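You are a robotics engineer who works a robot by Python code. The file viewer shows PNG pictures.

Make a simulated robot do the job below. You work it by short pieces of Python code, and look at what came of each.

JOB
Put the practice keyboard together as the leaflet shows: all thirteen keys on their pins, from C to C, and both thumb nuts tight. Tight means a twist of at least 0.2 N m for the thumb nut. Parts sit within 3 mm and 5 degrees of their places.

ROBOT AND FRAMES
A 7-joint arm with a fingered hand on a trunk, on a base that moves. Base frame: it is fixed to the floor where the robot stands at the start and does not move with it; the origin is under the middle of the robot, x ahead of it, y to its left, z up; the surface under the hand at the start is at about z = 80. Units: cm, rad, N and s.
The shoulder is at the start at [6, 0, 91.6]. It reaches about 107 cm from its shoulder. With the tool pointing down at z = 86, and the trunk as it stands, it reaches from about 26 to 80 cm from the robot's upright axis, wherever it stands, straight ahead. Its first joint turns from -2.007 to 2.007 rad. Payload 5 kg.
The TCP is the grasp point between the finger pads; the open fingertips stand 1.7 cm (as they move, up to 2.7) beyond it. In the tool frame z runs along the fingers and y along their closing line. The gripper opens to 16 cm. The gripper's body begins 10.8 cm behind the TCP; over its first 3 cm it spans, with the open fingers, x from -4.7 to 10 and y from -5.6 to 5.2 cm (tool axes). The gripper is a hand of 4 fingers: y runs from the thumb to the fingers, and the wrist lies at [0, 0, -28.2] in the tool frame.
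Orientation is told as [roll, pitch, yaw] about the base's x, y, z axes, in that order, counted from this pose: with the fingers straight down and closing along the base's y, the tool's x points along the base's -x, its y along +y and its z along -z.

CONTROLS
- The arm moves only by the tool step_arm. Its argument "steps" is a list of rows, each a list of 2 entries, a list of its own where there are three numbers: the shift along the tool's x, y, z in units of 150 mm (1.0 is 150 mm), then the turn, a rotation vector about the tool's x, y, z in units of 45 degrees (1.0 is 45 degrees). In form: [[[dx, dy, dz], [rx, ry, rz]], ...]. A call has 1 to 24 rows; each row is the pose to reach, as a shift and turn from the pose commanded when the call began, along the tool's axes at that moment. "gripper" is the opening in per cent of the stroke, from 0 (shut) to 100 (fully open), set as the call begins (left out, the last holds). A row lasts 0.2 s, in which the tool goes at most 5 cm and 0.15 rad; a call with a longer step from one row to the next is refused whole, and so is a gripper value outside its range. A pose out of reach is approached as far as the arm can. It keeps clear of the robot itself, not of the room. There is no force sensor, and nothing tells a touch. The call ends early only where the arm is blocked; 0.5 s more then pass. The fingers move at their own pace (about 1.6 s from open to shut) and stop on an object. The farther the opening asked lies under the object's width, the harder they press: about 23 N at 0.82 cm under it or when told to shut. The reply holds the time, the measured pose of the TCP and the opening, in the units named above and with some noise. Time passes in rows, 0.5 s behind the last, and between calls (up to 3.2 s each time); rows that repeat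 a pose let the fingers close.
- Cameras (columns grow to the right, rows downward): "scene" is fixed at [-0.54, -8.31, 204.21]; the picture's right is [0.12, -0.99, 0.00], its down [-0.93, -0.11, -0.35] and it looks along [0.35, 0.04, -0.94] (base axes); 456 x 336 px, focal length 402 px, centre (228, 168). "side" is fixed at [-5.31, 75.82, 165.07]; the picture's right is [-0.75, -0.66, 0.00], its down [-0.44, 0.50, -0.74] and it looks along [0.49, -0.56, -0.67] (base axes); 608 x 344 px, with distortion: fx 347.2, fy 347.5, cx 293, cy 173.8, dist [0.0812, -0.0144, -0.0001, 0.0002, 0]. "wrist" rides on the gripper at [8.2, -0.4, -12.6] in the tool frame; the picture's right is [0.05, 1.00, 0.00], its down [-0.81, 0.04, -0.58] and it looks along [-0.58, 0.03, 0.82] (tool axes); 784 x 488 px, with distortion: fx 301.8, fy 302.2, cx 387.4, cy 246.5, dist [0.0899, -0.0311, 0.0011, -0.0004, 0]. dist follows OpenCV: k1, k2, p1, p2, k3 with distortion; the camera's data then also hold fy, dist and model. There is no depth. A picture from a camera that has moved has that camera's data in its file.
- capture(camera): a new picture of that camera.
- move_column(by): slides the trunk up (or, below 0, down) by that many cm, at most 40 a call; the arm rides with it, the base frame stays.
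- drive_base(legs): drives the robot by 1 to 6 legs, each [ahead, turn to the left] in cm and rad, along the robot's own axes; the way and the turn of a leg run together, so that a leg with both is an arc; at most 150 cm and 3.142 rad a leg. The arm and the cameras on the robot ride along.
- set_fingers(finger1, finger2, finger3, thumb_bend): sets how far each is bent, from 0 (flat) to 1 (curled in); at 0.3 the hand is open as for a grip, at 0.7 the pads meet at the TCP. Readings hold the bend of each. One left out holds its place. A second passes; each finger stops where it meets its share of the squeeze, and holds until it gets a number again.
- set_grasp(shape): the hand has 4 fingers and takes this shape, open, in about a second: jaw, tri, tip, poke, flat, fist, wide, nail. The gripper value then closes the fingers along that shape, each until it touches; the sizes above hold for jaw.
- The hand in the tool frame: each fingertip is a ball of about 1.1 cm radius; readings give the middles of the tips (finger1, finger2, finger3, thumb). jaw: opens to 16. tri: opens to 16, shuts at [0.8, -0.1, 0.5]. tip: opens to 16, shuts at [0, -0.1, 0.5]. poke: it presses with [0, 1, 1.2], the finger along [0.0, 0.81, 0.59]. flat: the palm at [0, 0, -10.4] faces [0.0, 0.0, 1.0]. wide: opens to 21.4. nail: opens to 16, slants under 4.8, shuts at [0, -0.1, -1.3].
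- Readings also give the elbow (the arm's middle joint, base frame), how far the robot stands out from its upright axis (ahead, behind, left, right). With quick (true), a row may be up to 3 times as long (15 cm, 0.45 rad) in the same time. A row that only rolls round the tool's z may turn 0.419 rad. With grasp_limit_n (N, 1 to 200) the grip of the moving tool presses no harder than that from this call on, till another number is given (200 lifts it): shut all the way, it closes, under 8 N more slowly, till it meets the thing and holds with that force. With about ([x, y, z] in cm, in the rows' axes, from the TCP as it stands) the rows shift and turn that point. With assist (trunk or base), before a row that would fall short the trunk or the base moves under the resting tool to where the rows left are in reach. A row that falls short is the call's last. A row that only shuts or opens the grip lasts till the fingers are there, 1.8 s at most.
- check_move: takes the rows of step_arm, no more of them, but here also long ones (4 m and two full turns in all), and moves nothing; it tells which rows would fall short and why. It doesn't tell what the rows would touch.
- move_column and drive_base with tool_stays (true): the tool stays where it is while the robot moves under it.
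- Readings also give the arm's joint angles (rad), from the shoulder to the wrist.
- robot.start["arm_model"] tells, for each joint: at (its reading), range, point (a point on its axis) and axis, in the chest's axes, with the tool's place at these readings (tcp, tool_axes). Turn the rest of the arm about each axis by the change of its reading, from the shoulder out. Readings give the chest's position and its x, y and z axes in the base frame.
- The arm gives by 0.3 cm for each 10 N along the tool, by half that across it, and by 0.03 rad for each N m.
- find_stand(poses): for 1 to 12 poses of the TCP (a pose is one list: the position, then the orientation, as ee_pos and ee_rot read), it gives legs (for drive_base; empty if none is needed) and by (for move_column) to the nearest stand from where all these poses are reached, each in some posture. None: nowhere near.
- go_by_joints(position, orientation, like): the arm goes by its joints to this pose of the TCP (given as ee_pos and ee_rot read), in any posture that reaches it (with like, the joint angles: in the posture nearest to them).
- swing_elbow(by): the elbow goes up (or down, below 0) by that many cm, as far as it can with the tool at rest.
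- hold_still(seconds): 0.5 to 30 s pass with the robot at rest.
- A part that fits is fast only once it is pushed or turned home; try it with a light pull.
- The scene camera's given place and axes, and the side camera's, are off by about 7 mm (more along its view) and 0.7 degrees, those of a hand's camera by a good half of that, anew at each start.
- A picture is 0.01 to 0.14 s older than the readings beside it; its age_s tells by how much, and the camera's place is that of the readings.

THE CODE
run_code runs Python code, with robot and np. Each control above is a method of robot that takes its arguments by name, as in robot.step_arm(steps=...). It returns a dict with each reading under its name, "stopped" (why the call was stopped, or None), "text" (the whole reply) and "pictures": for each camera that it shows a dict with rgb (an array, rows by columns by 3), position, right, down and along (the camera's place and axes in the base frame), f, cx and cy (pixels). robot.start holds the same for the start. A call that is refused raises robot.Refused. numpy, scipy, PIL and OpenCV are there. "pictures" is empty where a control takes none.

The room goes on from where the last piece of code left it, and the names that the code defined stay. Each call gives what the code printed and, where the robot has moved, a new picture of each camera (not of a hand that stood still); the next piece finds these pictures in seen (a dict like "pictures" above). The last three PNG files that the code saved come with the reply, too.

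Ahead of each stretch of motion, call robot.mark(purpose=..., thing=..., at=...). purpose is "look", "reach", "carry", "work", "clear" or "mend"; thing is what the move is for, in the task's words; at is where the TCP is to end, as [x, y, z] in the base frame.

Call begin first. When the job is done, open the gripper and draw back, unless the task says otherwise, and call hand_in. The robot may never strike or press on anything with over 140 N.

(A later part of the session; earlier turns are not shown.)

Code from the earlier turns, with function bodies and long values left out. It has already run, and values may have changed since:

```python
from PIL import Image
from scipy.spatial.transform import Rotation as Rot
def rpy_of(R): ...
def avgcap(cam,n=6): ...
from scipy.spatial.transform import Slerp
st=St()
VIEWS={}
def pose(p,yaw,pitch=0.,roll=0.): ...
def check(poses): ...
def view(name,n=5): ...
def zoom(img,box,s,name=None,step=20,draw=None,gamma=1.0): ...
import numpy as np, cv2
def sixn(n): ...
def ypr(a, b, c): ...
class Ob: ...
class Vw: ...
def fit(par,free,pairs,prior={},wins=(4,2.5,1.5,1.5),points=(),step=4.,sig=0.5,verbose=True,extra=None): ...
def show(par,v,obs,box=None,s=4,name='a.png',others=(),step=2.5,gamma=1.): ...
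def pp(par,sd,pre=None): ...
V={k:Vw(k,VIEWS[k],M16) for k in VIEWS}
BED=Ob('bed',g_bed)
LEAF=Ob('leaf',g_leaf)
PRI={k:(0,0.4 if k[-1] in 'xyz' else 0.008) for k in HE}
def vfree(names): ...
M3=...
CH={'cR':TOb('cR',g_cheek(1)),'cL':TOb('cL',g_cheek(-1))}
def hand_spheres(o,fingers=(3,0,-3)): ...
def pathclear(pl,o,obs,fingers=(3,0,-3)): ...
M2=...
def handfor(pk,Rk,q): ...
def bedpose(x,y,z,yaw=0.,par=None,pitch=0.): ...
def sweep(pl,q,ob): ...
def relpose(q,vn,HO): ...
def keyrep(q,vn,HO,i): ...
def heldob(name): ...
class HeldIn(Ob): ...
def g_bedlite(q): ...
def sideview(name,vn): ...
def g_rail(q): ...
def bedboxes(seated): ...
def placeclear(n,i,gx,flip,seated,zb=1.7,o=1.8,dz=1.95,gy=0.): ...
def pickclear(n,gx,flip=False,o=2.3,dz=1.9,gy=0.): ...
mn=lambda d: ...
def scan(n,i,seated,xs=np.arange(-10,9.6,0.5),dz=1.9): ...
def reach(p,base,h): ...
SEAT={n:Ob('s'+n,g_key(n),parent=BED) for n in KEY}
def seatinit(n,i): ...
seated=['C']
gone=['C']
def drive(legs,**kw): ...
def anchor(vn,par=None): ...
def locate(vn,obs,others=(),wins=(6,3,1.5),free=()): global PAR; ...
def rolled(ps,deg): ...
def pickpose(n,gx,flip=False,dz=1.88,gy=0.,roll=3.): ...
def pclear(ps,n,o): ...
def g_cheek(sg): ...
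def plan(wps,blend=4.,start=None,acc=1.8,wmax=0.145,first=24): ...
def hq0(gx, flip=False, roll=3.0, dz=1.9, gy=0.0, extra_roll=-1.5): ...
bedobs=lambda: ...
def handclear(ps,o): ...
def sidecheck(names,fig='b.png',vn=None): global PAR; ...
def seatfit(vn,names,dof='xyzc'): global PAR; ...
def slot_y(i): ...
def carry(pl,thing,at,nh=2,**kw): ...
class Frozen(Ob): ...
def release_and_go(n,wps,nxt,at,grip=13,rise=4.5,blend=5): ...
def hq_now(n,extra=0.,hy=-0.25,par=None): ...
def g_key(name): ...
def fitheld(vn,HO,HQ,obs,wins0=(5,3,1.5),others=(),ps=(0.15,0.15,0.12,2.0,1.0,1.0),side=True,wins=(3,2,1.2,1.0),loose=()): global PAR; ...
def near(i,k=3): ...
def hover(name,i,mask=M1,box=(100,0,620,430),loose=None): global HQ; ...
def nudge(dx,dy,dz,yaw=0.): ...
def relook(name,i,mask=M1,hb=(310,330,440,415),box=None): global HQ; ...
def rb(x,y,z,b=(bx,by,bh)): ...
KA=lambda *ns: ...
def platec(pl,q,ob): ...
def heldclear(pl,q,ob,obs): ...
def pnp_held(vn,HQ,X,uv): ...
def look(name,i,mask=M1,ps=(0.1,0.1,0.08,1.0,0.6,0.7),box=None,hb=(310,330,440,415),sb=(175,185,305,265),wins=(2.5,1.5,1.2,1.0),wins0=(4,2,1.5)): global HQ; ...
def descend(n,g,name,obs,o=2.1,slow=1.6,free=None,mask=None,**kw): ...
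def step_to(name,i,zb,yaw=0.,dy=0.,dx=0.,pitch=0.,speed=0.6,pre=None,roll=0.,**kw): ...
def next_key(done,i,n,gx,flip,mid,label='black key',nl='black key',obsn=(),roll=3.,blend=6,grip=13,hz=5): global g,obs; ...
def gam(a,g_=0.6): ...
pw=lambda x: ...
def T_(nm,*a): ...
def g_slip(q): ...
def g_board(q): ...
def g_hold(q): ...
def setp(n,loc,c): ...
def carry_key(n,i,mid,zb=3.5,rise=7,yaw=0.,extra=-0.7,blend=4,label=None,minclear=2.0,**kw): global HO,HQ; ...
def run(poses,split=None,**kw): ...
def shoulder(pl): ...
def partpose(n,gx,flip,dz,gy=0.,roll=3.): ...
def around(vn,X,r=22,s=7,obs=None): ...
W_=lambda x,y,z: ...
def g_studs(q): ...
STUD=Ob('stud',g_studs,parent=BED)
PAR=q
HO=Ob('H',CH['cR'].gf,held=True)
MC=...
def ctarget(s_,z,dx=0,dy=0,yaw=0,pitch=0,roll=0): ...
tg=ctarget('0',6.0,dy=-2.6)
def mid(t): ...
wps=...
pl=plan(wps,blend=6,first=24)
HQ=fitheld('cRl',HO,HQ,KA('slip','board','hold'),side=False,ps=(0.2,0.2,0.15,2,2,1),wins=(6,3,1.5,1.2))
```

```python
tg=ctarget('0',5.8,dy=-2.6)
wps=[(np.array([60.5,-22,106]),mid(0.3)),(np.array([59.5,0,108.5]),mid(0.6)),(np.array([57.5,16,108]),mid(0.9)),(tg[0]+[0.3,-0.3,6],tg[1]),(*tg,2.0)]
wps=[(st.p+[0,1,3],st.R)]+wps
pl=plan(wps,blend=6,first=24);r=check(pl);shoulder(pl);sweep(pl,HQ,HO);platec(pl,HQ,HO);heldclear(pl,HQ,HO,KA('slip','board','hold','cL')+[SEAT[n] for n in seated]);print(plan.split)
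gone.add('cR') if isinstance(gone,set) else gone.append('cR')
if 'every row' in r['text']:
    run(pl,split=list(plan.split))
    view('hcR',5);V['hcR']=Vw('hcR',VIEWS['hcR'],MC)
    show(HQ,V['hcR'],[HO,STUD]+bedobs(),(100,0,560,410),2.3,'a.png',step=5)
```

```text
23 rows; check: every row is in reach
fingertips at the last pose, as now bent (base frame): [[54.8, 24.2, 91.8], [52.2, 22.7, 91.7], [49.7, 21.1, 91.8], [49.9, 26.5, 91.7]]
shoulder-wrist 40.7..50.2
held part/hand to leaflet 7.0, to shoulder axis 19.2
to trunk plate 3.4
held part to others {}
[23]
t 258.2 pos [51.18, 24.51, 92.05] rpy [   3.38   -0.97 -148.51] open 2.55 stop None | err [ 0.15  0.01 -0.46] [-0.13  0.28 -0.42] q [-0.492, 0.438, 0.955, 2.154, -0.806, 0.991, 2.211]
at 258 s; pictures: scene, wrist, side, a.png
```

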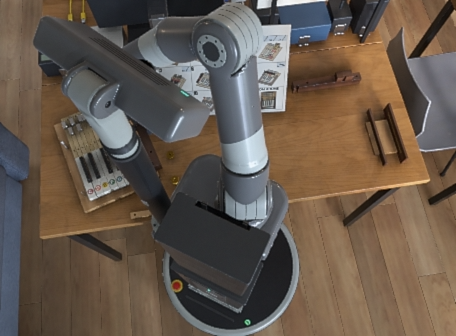

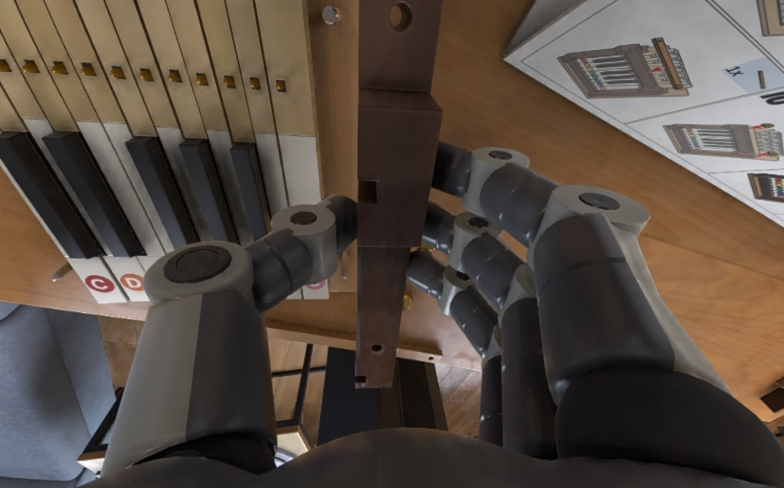

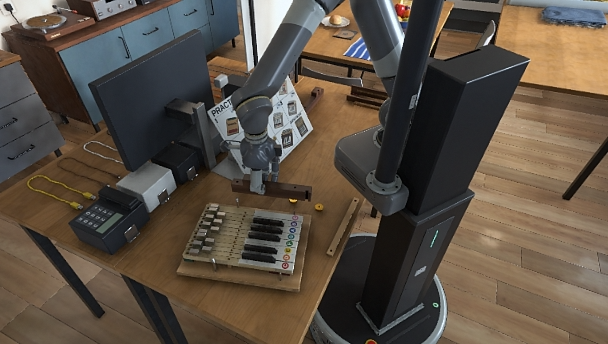

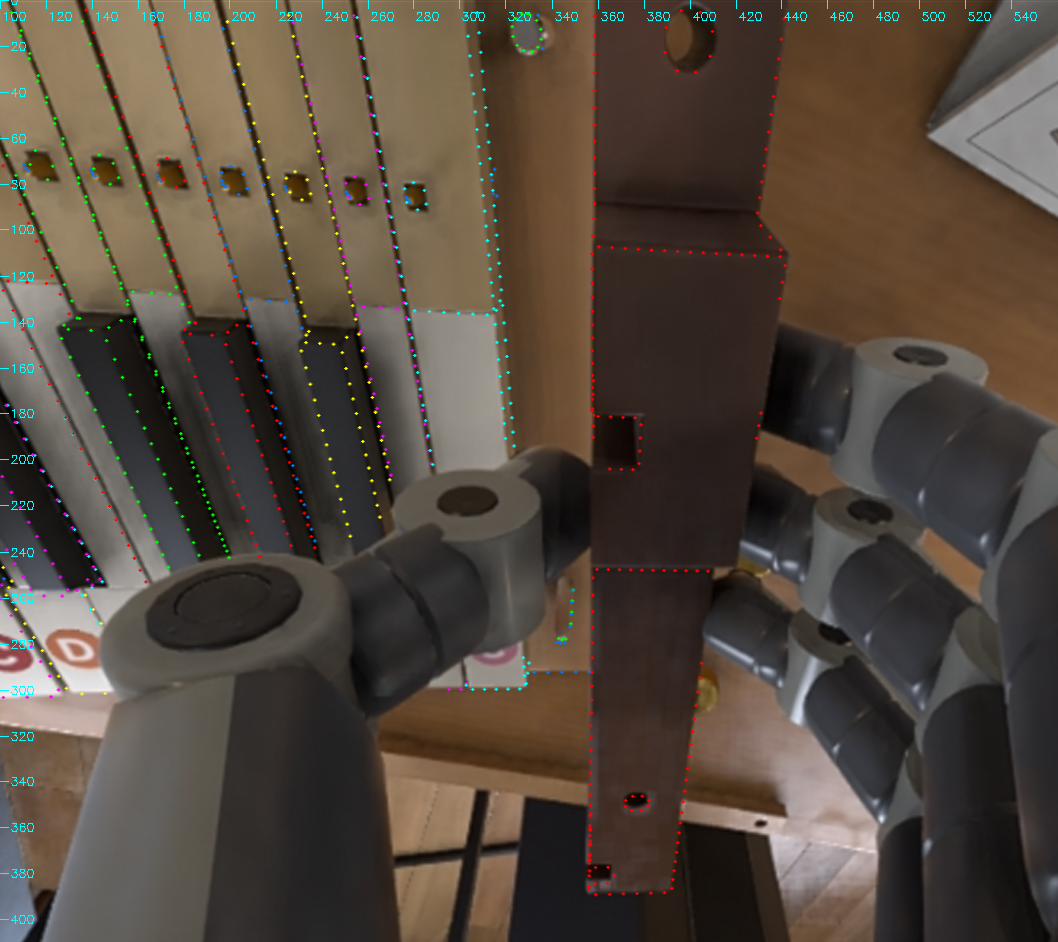

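```python
g=CH['cR'].gf(PAR);print(vars(g).keys(),np.array(g.b)[:,:6].round(2) if hasattr(g,'b') else None,np.array(g.e).shape,np.array(g.e)[-1])
def heldcheek(n,side):
    base=CH[n].gf
    def gf(q):
        g=base(q);B=[list(b) for b in g.b];i=[k for k,b in enumerate(B) if abs(max(b[0],b[3])-q['c_x1'])<1e-6][0];b=B.pop(i)
        x0,y0,z0,x1,y1,z1=b[:6];h=0.42
        B+=[[x0,y0,z0,-h,y1,z1],[h,y0,z0,x1,y1,z1],[-h,y0,z0,h,-h,z1],[-h,h,z0,h,y1,z1]];g.b=B
        a=np.radians(np.linspace(-42,42,6));r=q['c_r']
        P_=[(r*np.sin(t),side*r*np.cos(t),0) for t in a]
        for A_,B_ in zip(P_[:-1],P_[1:]): g.seg(A_,B_,1.5)
        return g
    return Ob('H',gf,held=True)
HO=heldcheek('cR',-1)
def chrep(q,vn,s_):
    t,R,a=relpose(q,vn,HO);u=np.array([PAR['u_x'+s_],PAR['u_y'+s_],0]);gp=np.array([PAR['u_gx'+s_],PAR['u_gy'+s_],0]);f=t+R@[PAR['c_px'],0,0]
    print('rear hole - stud',np.round(t-u,3),'front hole - peg',np.round(f-gp,3),'rpy',np.round(a,2))
HQ=fitheld('hcR',HO,HQ,[STUD]+bedobs(),ps=(0.08,0.08,0.08,0.7,0.5,0.4),wins0=(3,2,1.5),wins=(2.5,1.5,1.2,1.0));chrep(HQ,'hcR','0')
a=show(HQ,V['hcR'],[HO,STUD],(300,0,450,60),7,None,step=3);b=show(HQ,V['hcR'],[HO,STUD],(310,240,460,400),7,None,step=3)
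Image.fromarray(np.vstack([a,b])).save('a.png')
show(HQ,V['hcRs'],[HeldIn(HO,'hcR'),STUD],(215,165,325,225),9,'b.png',step=3)
```

```text
dict_keys(['e', 'b']) [[-22.59  -1.36   0.    -2.23   0.58   3.82]
 [-22.59  -1.36   0.   -21.94   1.37   3.82]
 [-21.02  -1.36   0.    -5.65   1.37   3.82]
 [-21.02  -1.36   0.     1.57   1.37   3.31]
 [ -7.77  -1.36   0.    -2.23   0.58   5.81]
 [ -7.77  -1.36   0.    -5.65   1.37   5.81]
 [ -4.71  -1.36   0.    -2.23   1.37   5.81]] (52, 10) [-1.74853257e+01 -2.78626469e-01  3.82059334e+00 -1.73699149e+01
 -9.65113112e-17  3.82059334e+00  0.00000000e+00  0.00000000e+00
  1.50000000e+00  0.00000000e+00]
H.x=-8.047(0.007) H.y=-0.182(0.007) H.z=-3.610(0.016) H.a=3.482(0.086) H.b=-0.940(0.049) H.c=179.350(0.025) hcR~x=0.034(0.007) hcR~y=0.010(0.006) hcR~z=0.094(0.013) hcR~a=-0.092(0.032) hcR~b=0.017(0.028) hcR~c=-0.091(0.020)
H:0.39 stud:0.53 bed:0.27 sC:0.28 sE:0.18 sD:0.33 sF:0.37 sG:0.59 sA:0.23 sB:0.35 sC2:0.21 sk2:0.37 sk3:0.34 sk1:0.65 sk4:0.99 sk5:0.76 H:0.17
rear hole - stud [ 0.158 -2.743  5.513] front hole - peg [ 0.185 -2.52   5.541] rpy [-0.01  0.09 -0.61]
at 258 s; pictures: a.png, b.png
```

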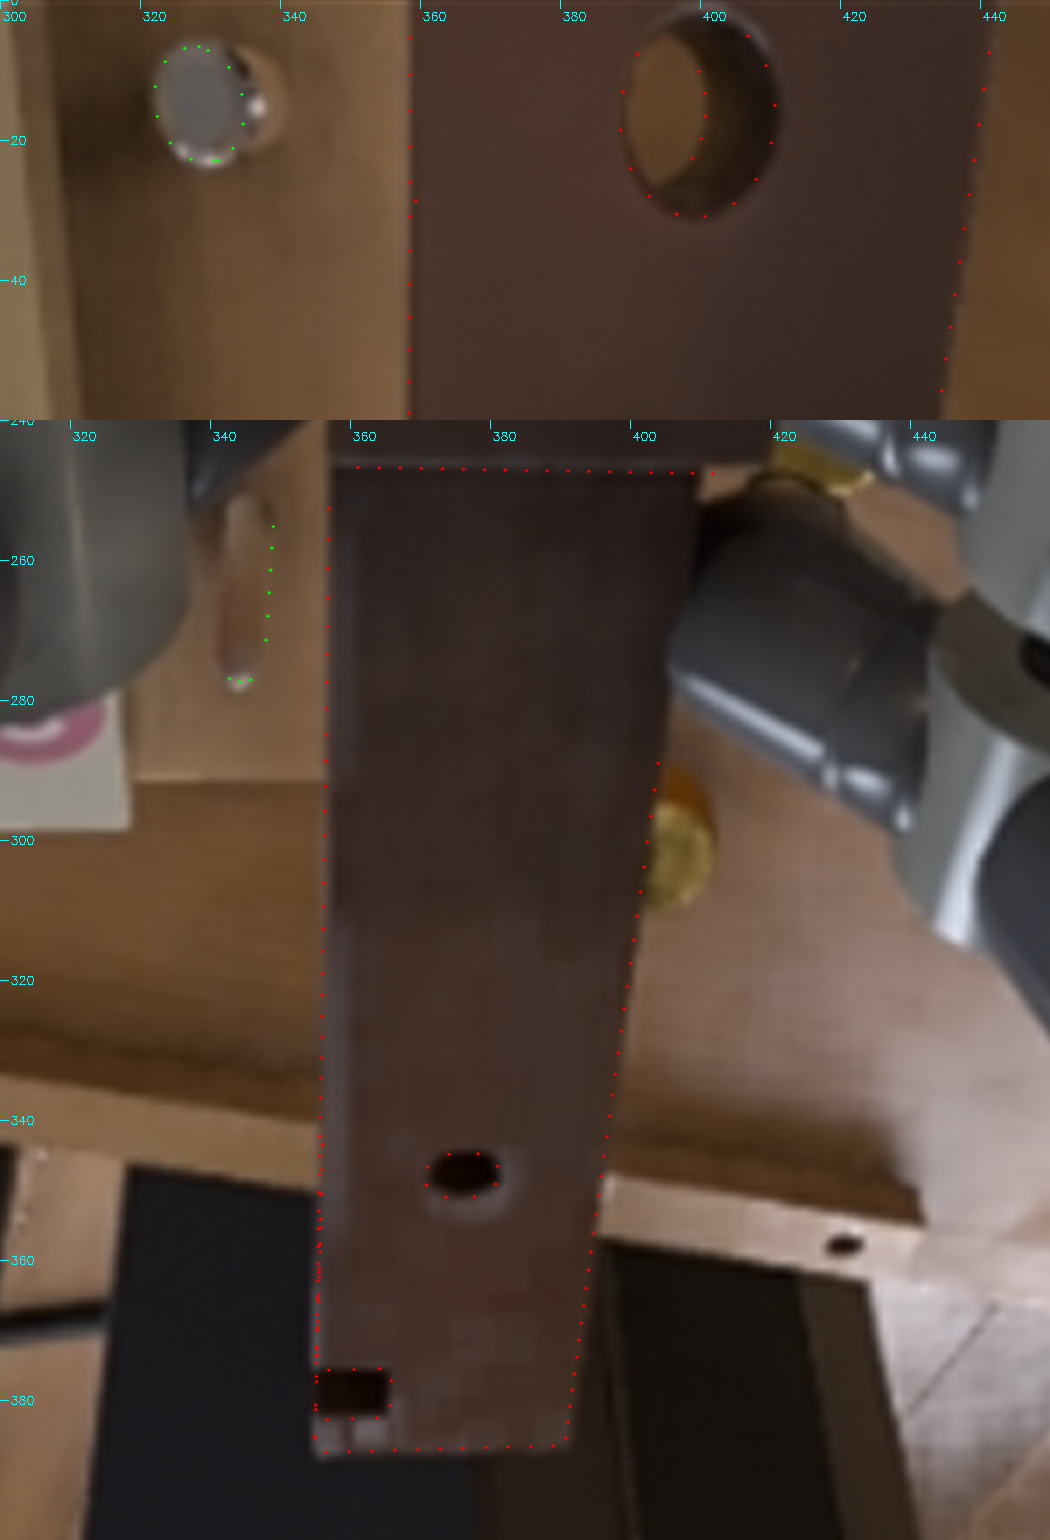

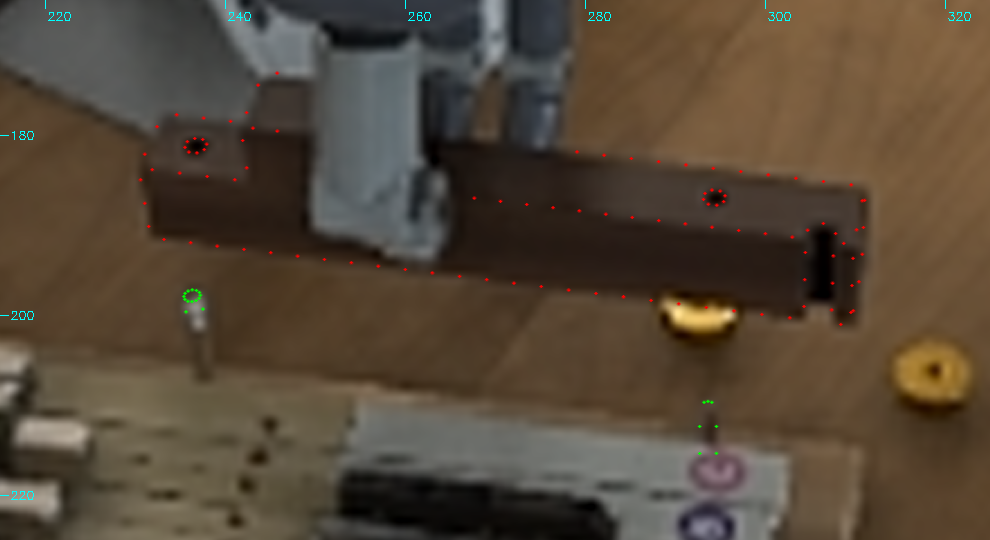

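```python
def clook(name,s_,ps=(0.05,0.05,0.05,0.5,0.3,0.25),mask=None,obs=None,boxes=((350,0,450,60),(310,240,410,400))):
    global HQ
    view(name,5);V[name]=Vw(name,VIEWS[name],mask or MC)
    HQ=fitheld(name,HO,HQ,[STUD]+bedobs(),ps=ps,wins0=(4,2,1.5),wins=(2.5,1.5,1.2,1.0));chrep(HQ,name,s_);anchor(name)
    a=show(HQ,V[name],[HO,STUD]+bedobs(),(150,0,500,410),2.2,None,step=5)
    c=V[name].cam(HQ);pb,Rb=BED.T(PAR);t=np.linspace(0,2*np.pi,17)[:-1]
    uv=c.proj((np.c_[PAR['u_x'+s_]+0.29*np.cos(t),PAR['u_y'+s_]+0.29*np.sin(t),np.full(16,PAR['u_h'])])@Rb.T+pb);m=uv.mean(0)
    x0=int(m[0]-22);y0=max(0,int(m[1]-22));im=V[name].img[y0:y0+44,x0:x0+44].astype(np.float32)
    im=np.clip(255*(im/255)**0.6,0,255).astype(np.uint8);z=cv2.resize(im,None,fx=10,fy=10,interpolation=cv2.INTER_CUBIC);z0=z.copy()
    for u_,v_ in uv: cv2.circle(z,(int((u_-x0+.5)*10),int((v_-y0+.5)*10)),2,(0,255,0),-1)
    b=np.vstack([z0,z]);Hh=max(a.shape[0],b.shape[0]);pad=lambda x:np.pad(x,((0,Hh-x.shape[0]),(0,0),(0,0)))
    Image.fromarray(np.hstack([pad(a),pad(b)])).save('a.png')
anchor('hcR')
t1=ctarget('0',4.95)
run(plan([(ctarget('0',5.4,dy=-0.5)[0],t1[1],1.2),(*t1,0.5)],blend=0.5))
clook('hcR2','0')
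```

```text
anchor shift [ 0.144  0.015 -0.259] rot [-0.27  0.3  -0.5 ]
t 259.3 pos [49.67, 26.54, 91.63] rpy [   3.5    -0.86 -147.77] open 2.55 stop None | err [ 0.01 -0.15 -0.05] [ 0.04 -0.11  0.11] q [-0.564, 0.476, 0.948, 2.128, -0.845, 1.004, 2.274]
H.x=-8.044(0.007) H.y=-0.166(0.008) H.z=-3.611(0.017) H.a=3.310(0.094) H.b=-0.921(0.050) H.c=179.284(0.028) hcR2~x=-0.037(0.006) hcR2~y=0.084(0.005) hcR2~z=-0.103(0.011) hcR2~a=-0.128(0.031) hcR2~b=0.124(0.031) hcR2~c=0.003(0.017)
H:0.44 stud:0.23 bed:0.31 sC:0.31 sE:0.28 sD:0.27 sF:0.35 sG:0.39 sA:0.46 sB:0.62 sC2:0.26 sk2:0.57 sk3:0.31 sk1:0.49 sk4:0.59 sk5:0.58 H:0.16
rear hole - stud [-3.800e-02  3.000e-03  4.799e+00] front hole - peg [-0.012 -0.016  4.827] rpy [-0.23  0.09  0.17]
anchor shift [-0.028 -0.012 -0.14 ] rot [-0.08  0.04  0.13]
at 259 s; pictures: scene, wrist, side, a.png
```

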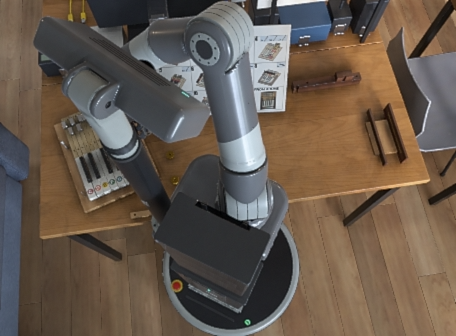

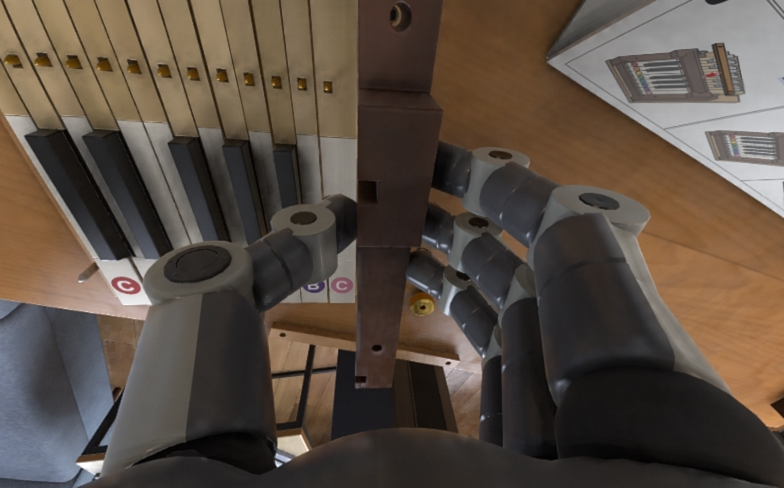

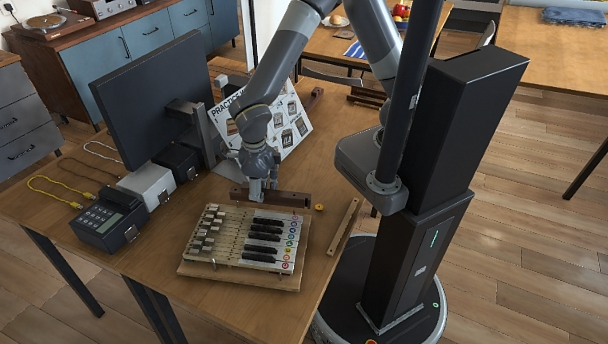

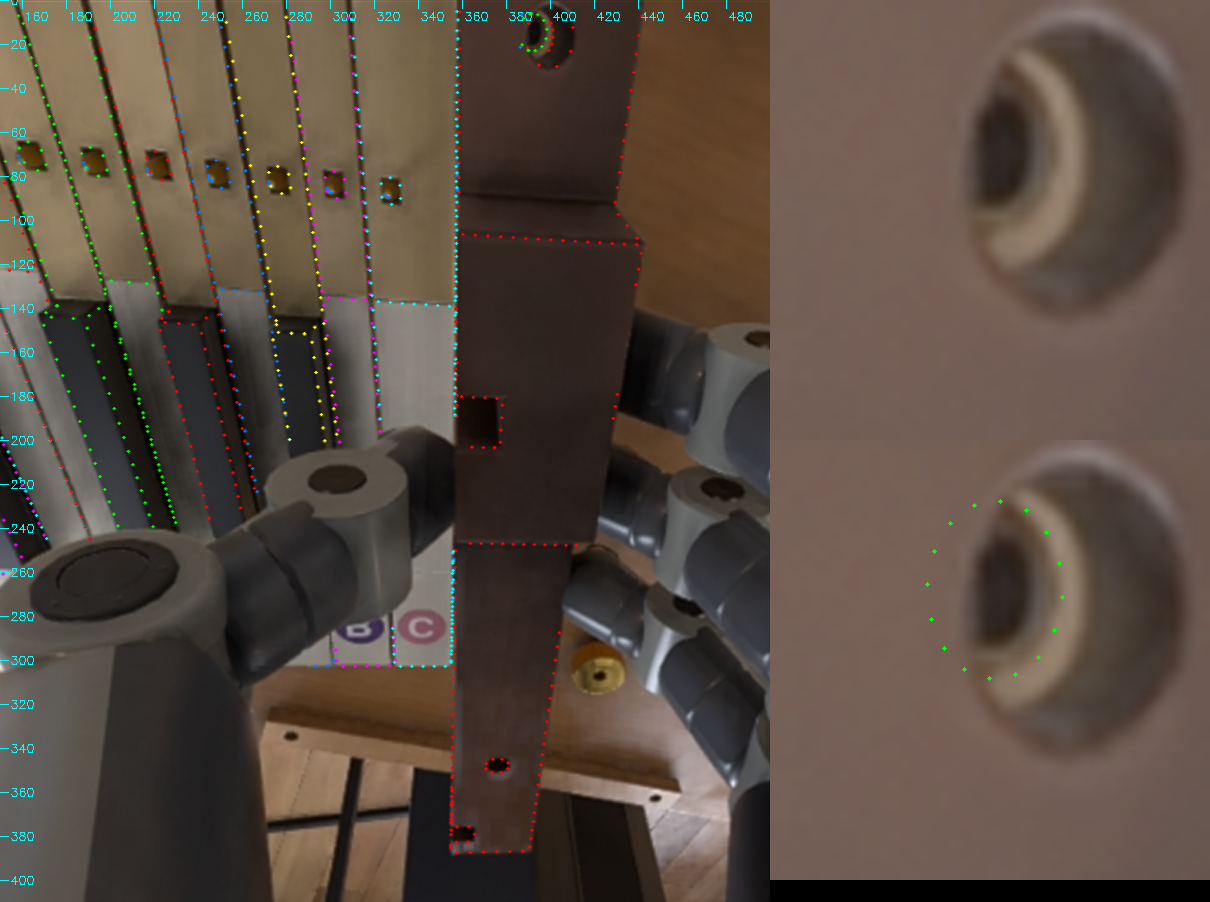

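```python
run(plan([(*ctarget('0',3.9),0.45),(*ctarget('0',2.7),0.7)],blend=0.2))
clook('hcR3','0')
```

```text
t 260.3 pos [49.6, 26.73, 89.6] rpy [   3.5    -0.63 -147.71] open 2.55 stop None | err [-0.06  0.05  0.18] [ 0.01 -0.38  0.1 ] q [-0.602, 0.511, 0.908, 2.14, -0.878, 0.956, 2.328]
H.x=-8.069(0.008) H.y=-0.103(0.011) H.z=-3.543(0.020) H.a=2.621(0.133) H.b=-1.758(0.061) H.c=179.341(0.027) hcR3~x=0.046(0.005) hcR3~y=0.007(0.004) hcR3~z=-0.011(0.010) hcR3~a=-0.204(0.029) hcR3~b=0.178(0.026) hcR3~c=-0.027(0.017)
H:0.29 stud:0.21 bed:0.32 sC:0.39 sE:0.27 sD:0.42 sF:0.41 sG:0.42 sA:0.31 sB:0.33 sC2:0.36 sk2:0.51 sk3:0.27 sk1:0.48 sk4:0.52 sk5:0.36 H:0.22
rear hole - stud [ 0.035 -0.009  3.005] front hole - peg [ 0.064 -0.076  2.737] rpy [-0.95 -0.87  0.32]
anchor shift [-0.022  0.047  0.229] rot [-0.21 -0.17  0.11]
at 260 s; pictures: scene, wrist, side, a.png
```

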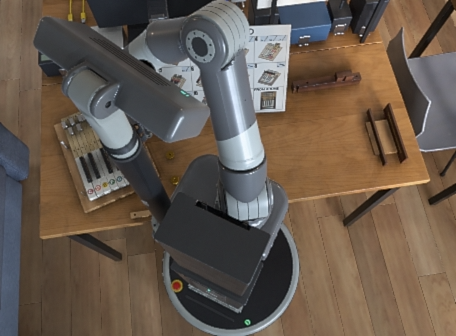

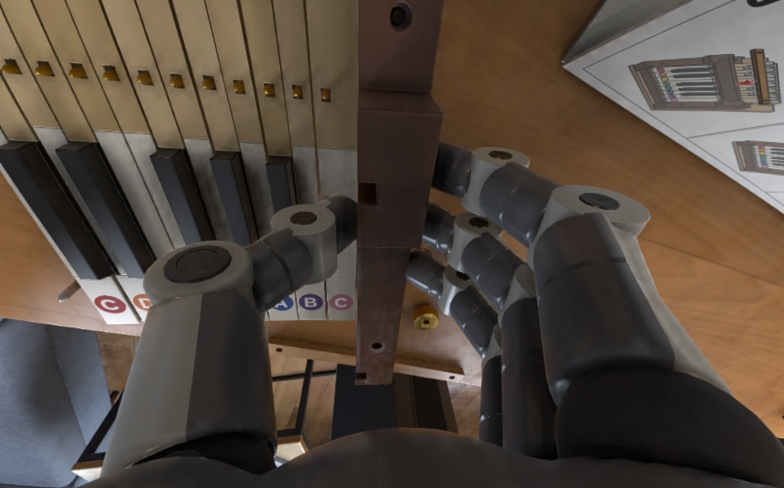

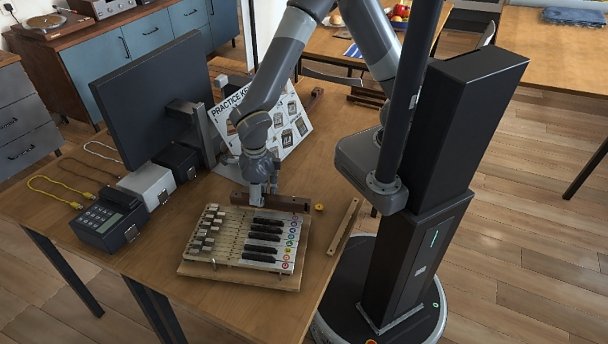

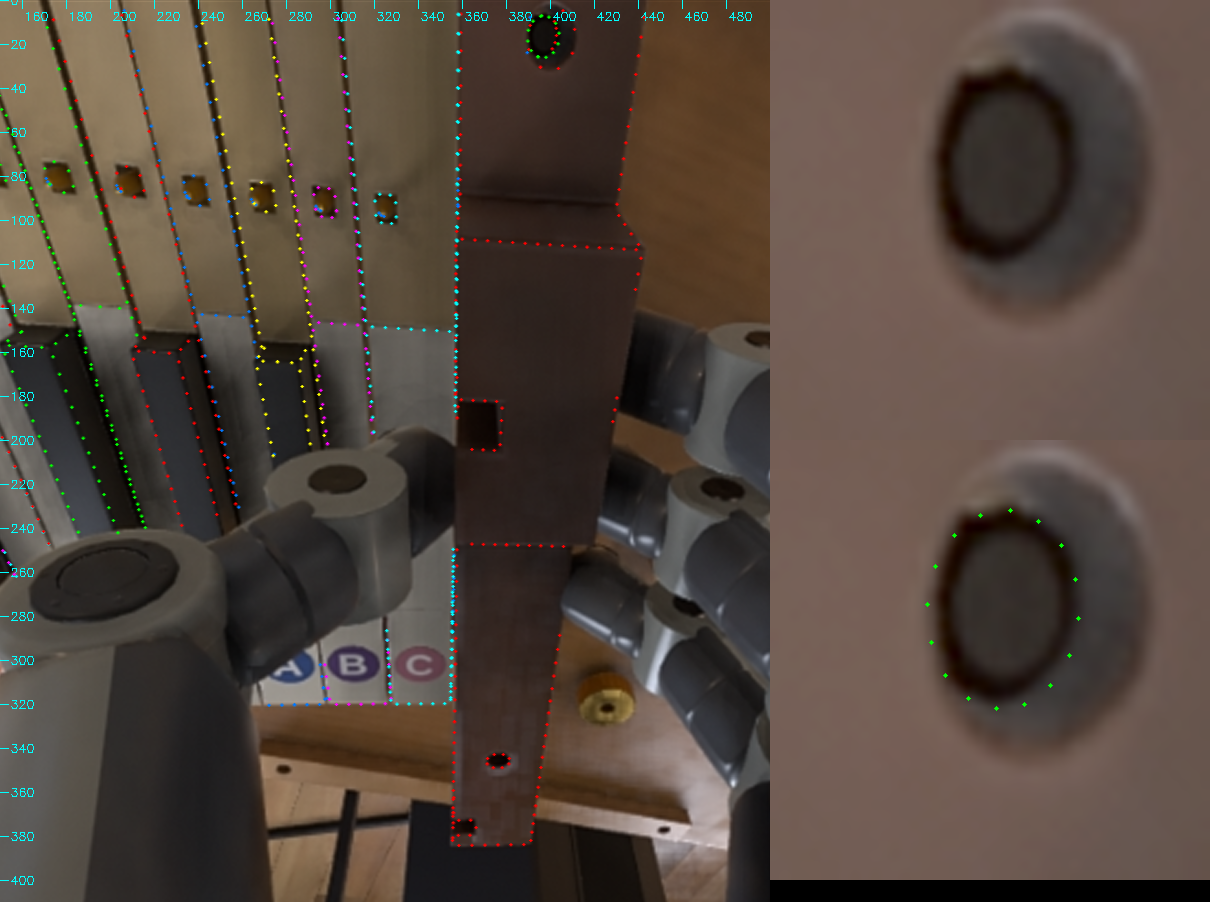

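```python
HO=Ob('H',CH['cR'].gf,held=True)
HQ['H.a']=np.radians(3.3);HQ['H.y']=-0.166
HQ=fitheld('hcR3',HO,HQ,[STUD]+bedobs(),ps=(0.05,0.05,0.05,0.4,0.4,0.3),wins0=(2,1.5),wins=(2,1.5,1.2,1.0));chrep(HQ,'hcR3','0');anchor('hcR3')
print(handclear(ctarget('0',0.2),2.6),handclear(ctarget('0',0.2),3.6))
run(plan([(*ctarget('0',2.5),0.4),(*ctarget('0',1.2),0.5)],blend=0.2))
clook('hcR4','0',ps=(0.05,0.05,0.05,0.4,0.5,0.3))
```

```text
H.x=-8.081(0.008) H.y=-0.115(0.011) H.z=-3.501(0.018) H.a=2.769(0.130) H.b=-1.895(0.055) H.c=179.352(0.027) hcR3~x=0.047(0.005) hcR3~y=0.008(0.004) hcR3~z=-0.010(0.010) hcR3~a=-0.207(0.029) hcR3~b=0.182(0.026) hcR3~c=-0.022(0.017)
H:0.25 stud:0.09 bed:0.31 sC:0.40 sE:0.25 sD:0.42 sF:0.40 sG:0.43 sA:0.31 sB:0.34 sC2:0.36 sk2:0.50 sk3:0.29 sk1:0.49 sk4:0.63 sk5:0.38 H:0.20
rear hole - stud [0.048 0.006 3.046] front hole - peg [ 0.077 -0.068  2.737] rpy [-0.8  -1.    0.34]
anchor shift [0.001 0.001 0.   ] rot [-0.  0.  0.]
{'B': (0.84, 'T'), 'C2': (0.37, 'T')} {'B': (0.55, 'T'), 'C2': (0.34, 'T')}
t 261.5 pos [49.48, 26.68, 87.85] rpy [   2.58   -1.43 -147.65] open 2.62 stop None | err [-0.19 -0.04 -0.1 ] [ 0.41 -0.32  0.26] q [-0.613, 0.55, 0.878, 2.143, -0.888, 0.918, 2.344]
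H.x=-8.095(0.006) H.y=-0.037(0.016) H.z=-3.477(0.030) H.a=3.030(0.265) H.b=-2.350(0.090) H.c=178.808(0.026) hcR4~x=0.012(0.004) hcR4~y=-0.055(0.003) hcR4~z=-0.044(0.011) hcR4~a=-0.120(0.030) hcR4~b=0.032(0.028) hcR4~c=0.035(0.017)
H:0.37 stud:0.21 bed:0.43 sC:0.49 sE:0.39 sD:0.29 sF:0.35 sG:0.58 sA:0.27 sB:0.31 sC2:0.45 sk2:0.38 sk3:0.41 sk1:0.29 sk4:0.66 sk5:0.40 H:0.22
rear hole - stud [-0.01  -0.098  1.121] front hole - peg [ 0.018 -0.016  0.856] rpy [ 0.34 -0.86 -0.16]
anchor shift [-0.011 -0.081 -0.158] rot [ 0.28 -0.27  0.26]
at 261 s; pictures: scene, wrist, side, a.png
```

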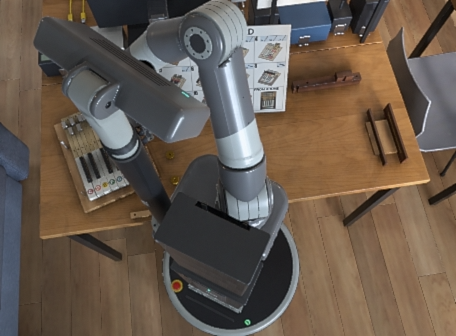

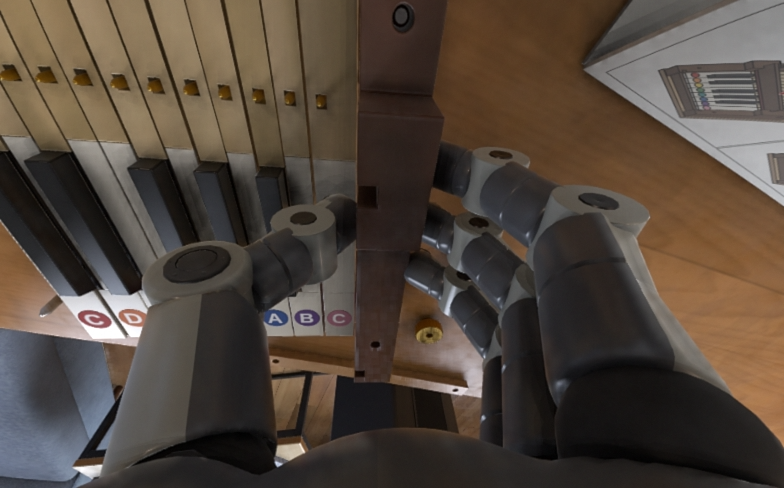

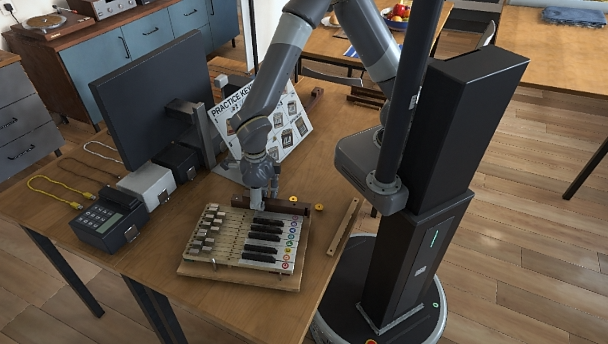

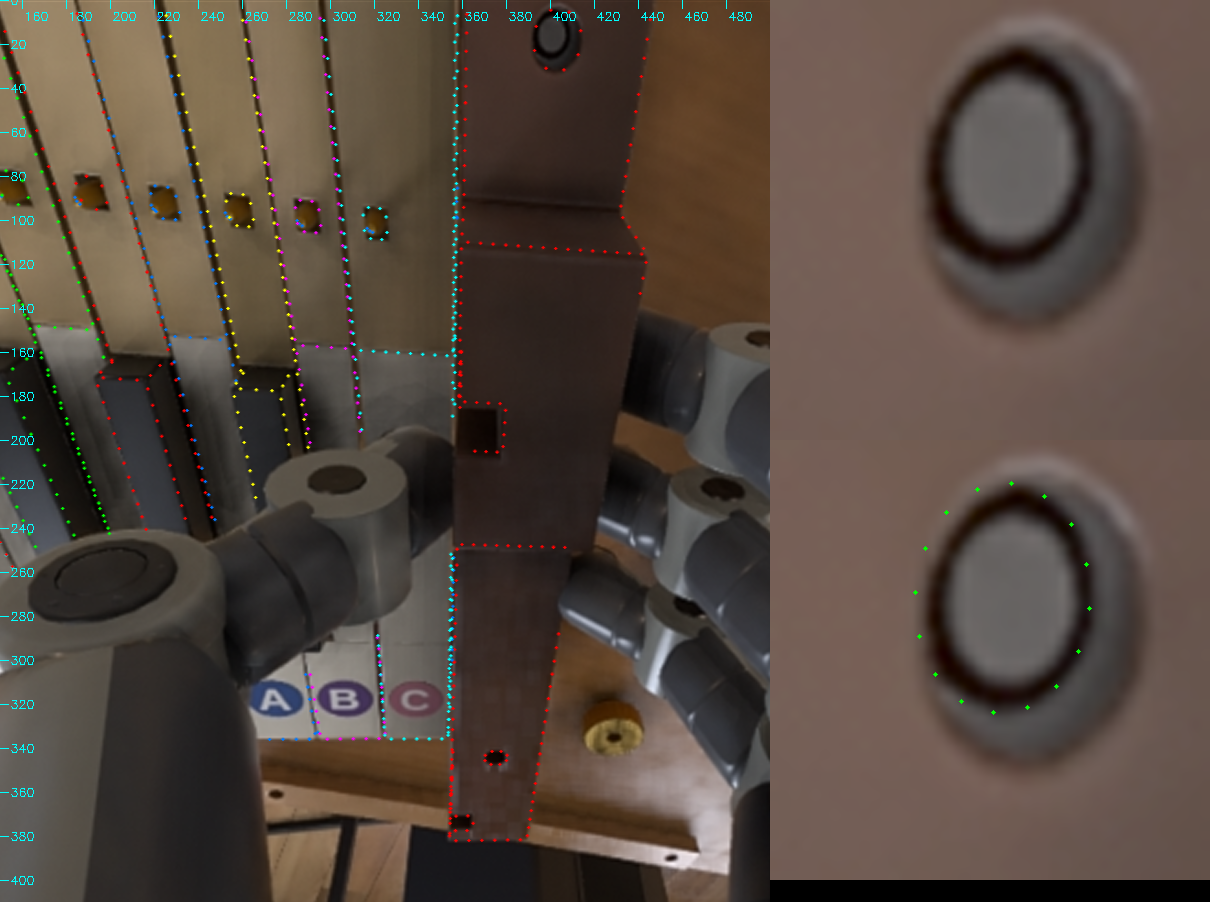

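```python
tg=ctarget('0',0.15,pitch=-0.4,dy=-0.03);print(handclear(tg,2.6),handclear(tg,3.6),tg[0]-st.p)
run(plan([(*tg,0.45)]))
robot.mark(purpose='clear',thing='right cheek',at=list(map(float,st.p+[0,0,6])))
run([(st.p+[0,0,0.02],st.R)]*2,gripper=22)
view('scR',4);V['scR']=Vw('scR',VIEWS['scR'],M3)
SC={}
for n,s_ in (('cR','0'),('cL','1')):
    SC[n]=Ob('s'+n,CH[n].gf,parent=BED)
    for k,v_ in zip(sixn('s'+n+'.'),(PAR['u_x'+s_],PAR['u_y'+s_],-PAR['b_h'],0,0,0)): PAR[k]=v_
show(PAR,V['scR'],[SC['cR'],STUD]+bedobs(),(150,0,500,410),2.2,'a.png',step=5)
```

```text
{'B': (0.79, 'T'), 'C2': (0.29, 'T')} {'B': (0.49, 'T'), 'C2': (0.27, 'T')} [ 0.00623378  0.06692924 -0.90746464]
t 262.6 pos [49.64, 26.78, 86.96] rpy [   3.04   -2.29 -147.71] open 2.63 stop None | err [-0.02  0.07  0.08] [-0.19  0.21 -0.3 ] q [-0.639, 0.578, 0.855, 2.129, -0.904, 0.923, 2.353]
t 263.9 pos [49.53, 26.64, 86.9] rpy [   3.09   -2.06 -147.71] open 3.42 stop None | err [-0.13 -0.07 -0.  ] [-0.12 -0.01 -0.3 ] q [-0.639, 0.574, 0.855, 2.131, -0.904, 0.922, 2.354]
at 264 s; pictures: scene, wrist, side, a.png
```

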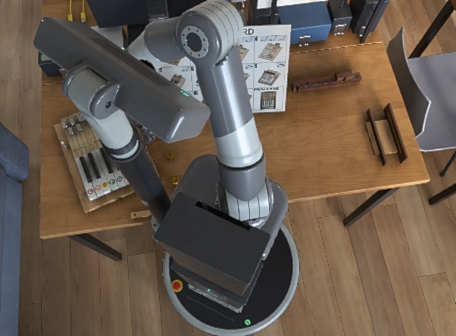

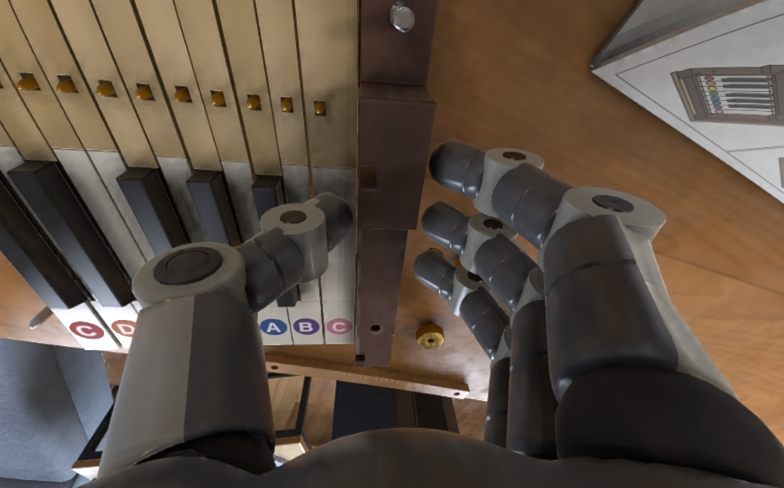

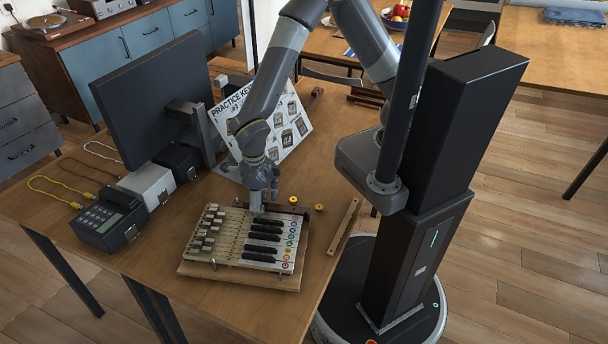

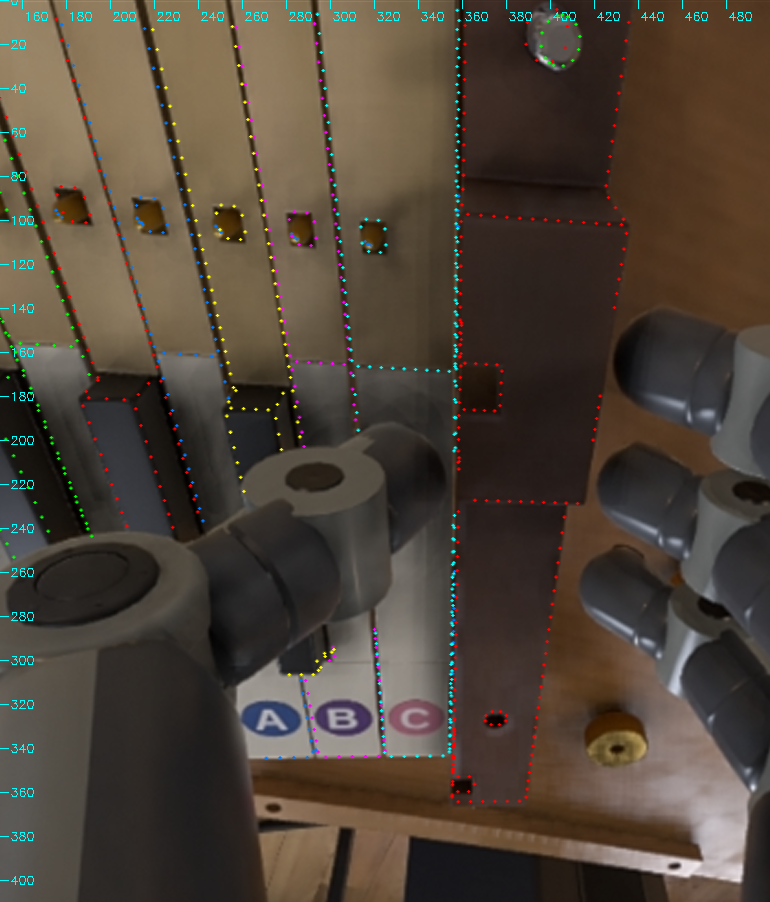

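```python
q,sd=fit(PAR,vfree(['scR'])+sixn('scR.'),[(V['scR'],[SC['cR'],STUD]+bedobs(),[])],{**PRI,**{k:(PAR[k],0.2 if k[-1] in 'xyz' else 0.01) for k in sixn('scR.')}},wins=(3,2,1.2),verbose=False);pp(q,sd,('scR',))
PAR.update({k:q[k] for k in sixn('scR~')+['scR.x','scR.y','scR.c']});anchor('scR')
bedobs=lambda:[BED]+[SEAT[n] for n in seated]+[SC[n] for n in SC if n in done]
done=['cR']
h=partpose('cL',-7.95,1,9.5,gy=-0.1,roll=3.0);print(h[0],np.degrees(rpy_of(h[1])))
wps=[(st.p+[0,0,6],st.R),pose([57,8,97],-178),pose([63,-15,96],-215),pose([74,-34,94],-248,roll=3),h]
pl=plan(wps,blend=6,first=24);r=check(pl);shoulder(pl);print(plan.split,pathclear(pl,3.5,[SC['cR']]+[SEAT[n] for n in seated]+KA('cL')))
def handleaf(pl,o=3.5):
    pL,RL=LEAF.T(PAR);dl=(99,0)
    Hs=hand_spheres(o);Hs=np.vstack([Hs[:,:4],[[8.2,0,-13,2.5],[0,0,-14,6],[0,0,-20,5.5],[0,0,-28,6]]])
    for k,ps in enumerate(pl):
        L=(Hs[:,:3]@ps[1].T+ps[0]-pL)@RL;d=np.sqrt(np.maximum(np.maximum(-L[:,0],L[:,0]-30.1),0)**2+np.maximum(abs(L[:,1])-21.1,0)**2+np.maximum(L[:,2],0)**2)-Hs[:,3]
        if d.min()<dl[0]: dl=(round(float(d.min()),1),k)
    print('hand to leaflet',dl)
handleaf(pl)
```

```text
scR~x=0.032(0.005) scR~y=0.002(0.003) scR~z=-0.008(0.013) scR~a=-0.055(0.037) scR~b=0.003(0.034) scR~c=-0.041(0.020) scR.x=3.344(0.013) scR.y=-19.642(0.020) scR.z=-1.173(0.039) scR.a=-0.015(0.294) scR.b=-0.083(0.114) scR.c=-0.145(0.047)
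anchor shift [0.019 0.035 0.066] rot [-0.17  0.04 -0.34]
[ 80.25963906 -37.21978482  89.47967482] [  3.           0.         105.94757135]
20 rows; check: every row is in reach
fingertips at the last pose, as now bent (base frame): [[78.6, -40.8, 88.6], [77.8, -37.9, 88.6], [77.1, -35.0, 88.7], [83.4, -36.3, 88.6]]
shoulder-wrist 36.3..61.8
[20] {'scR': (0.37, 'T'), 'sB': (0.96, 'T'), 'sC2': (0.79, 'T')}
hand to leaflet (3.2, 14)
at 264 s; pictures: scene, wrist, side
```

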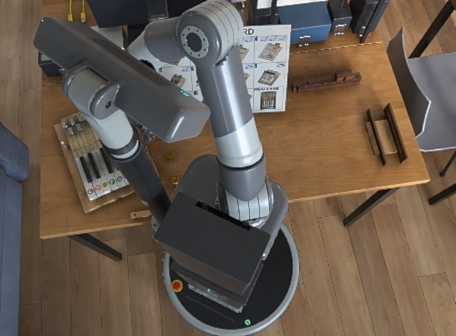

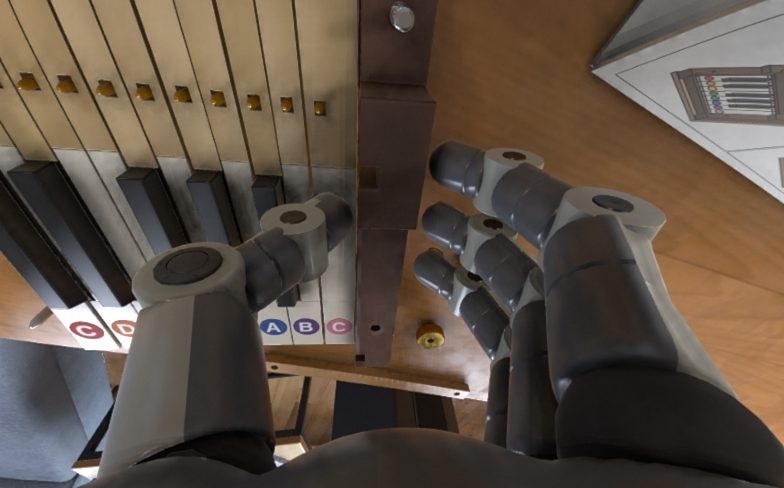

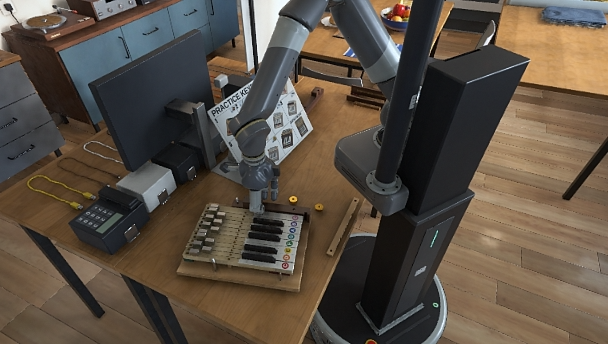

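```python
p=avgcap('scene',4);V['sc9']=Vw('sc9',p,None,'scene');c=V['sc9'].cam(PAR)
zoom(V['sc9'].img,(260,0,420,110),7,'a.png')
for uv in [(292,44),(327,40),(333,35),(350,33),(360,38),(375,15)]: print(uv,np.round(c.onz(np.array(uv,float),80),1))
```

```text
(292, 44) [ 95.9 -22.1  80. ]
(327, 40) [ 99.1 -35.   80. ]
(333, 35) [101.6 -37.2  80. ]
(350, 33) [103.2 -43.5  80. ]
(360, 38) [101.3 -47.2  80. ]
(375, 15) [112.7 -53.   80. ]
at 264 s; pictures: a.png
```

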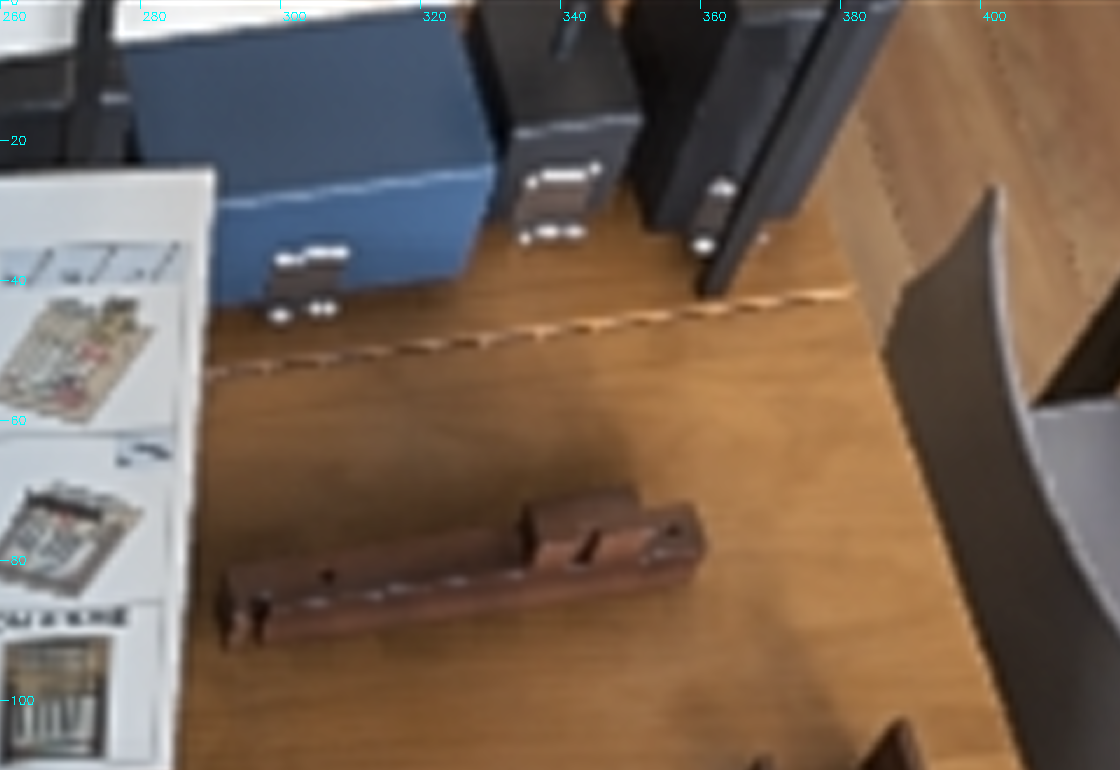

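```python
wps=[(st.p+[0,0,6.5],st.R),pose([56.5,8,97],-178),pose([62,-16,96],-215),pose([72,-35,94],-246,roll=3),h]
pl=plan(wps,blend=5,first=24);r=check(pl);shoulder(pl);print(plan.split,pathclear(pl,3.5,[SC['cR']]+[SEAT[n] for n in seated]+KA('cL')));handleaf(pl)
if 'every row' in r['text']:
    robot.mark(purpose='reach',thing='left cheek',at=list(map(float,h[0]-[0,0,5.7])))
    run(pl,split=list(plan.split),gripper=24)
    view('pcL',4);V['pcL']=Vw('pcL',VIEWS['pcL'],M3)
    show(PAR,V['pcL'],KA('cL'),(250,0,550,400),2.2,'a.png',step=5)
```

```text
20 rows; check: every row is in reach
fingertips at the last pose, as now bent (base frame): [[78.6, -40.8, 88.6], [77.8, -37.9, 88.6], [77.1, -35.0, 88.7], [83.4, -36.3, 88.6]]
shoulder-wrist 35.6..61.8
[20] {'scR': (0.37, 'T'), 'sB': (0.97, 'T'), 'sC2': (0.8, 'T')}
hand to leaflet (4.9, 14)
t 268.4 pos [80.49, -37.08, 89.17] rpy [ 3.0900e+00 -6.0000e-02  1.0611e+02] open 3.75 stop None | err [ 0.23  0.14 -0.31] [0.03 0.11 0.16] q [0.354, 0.733, 0.346, 1.524, -0.632, 1.152, 2.3]
at 268 s; pictures: scene, wrist, side, a.png
```

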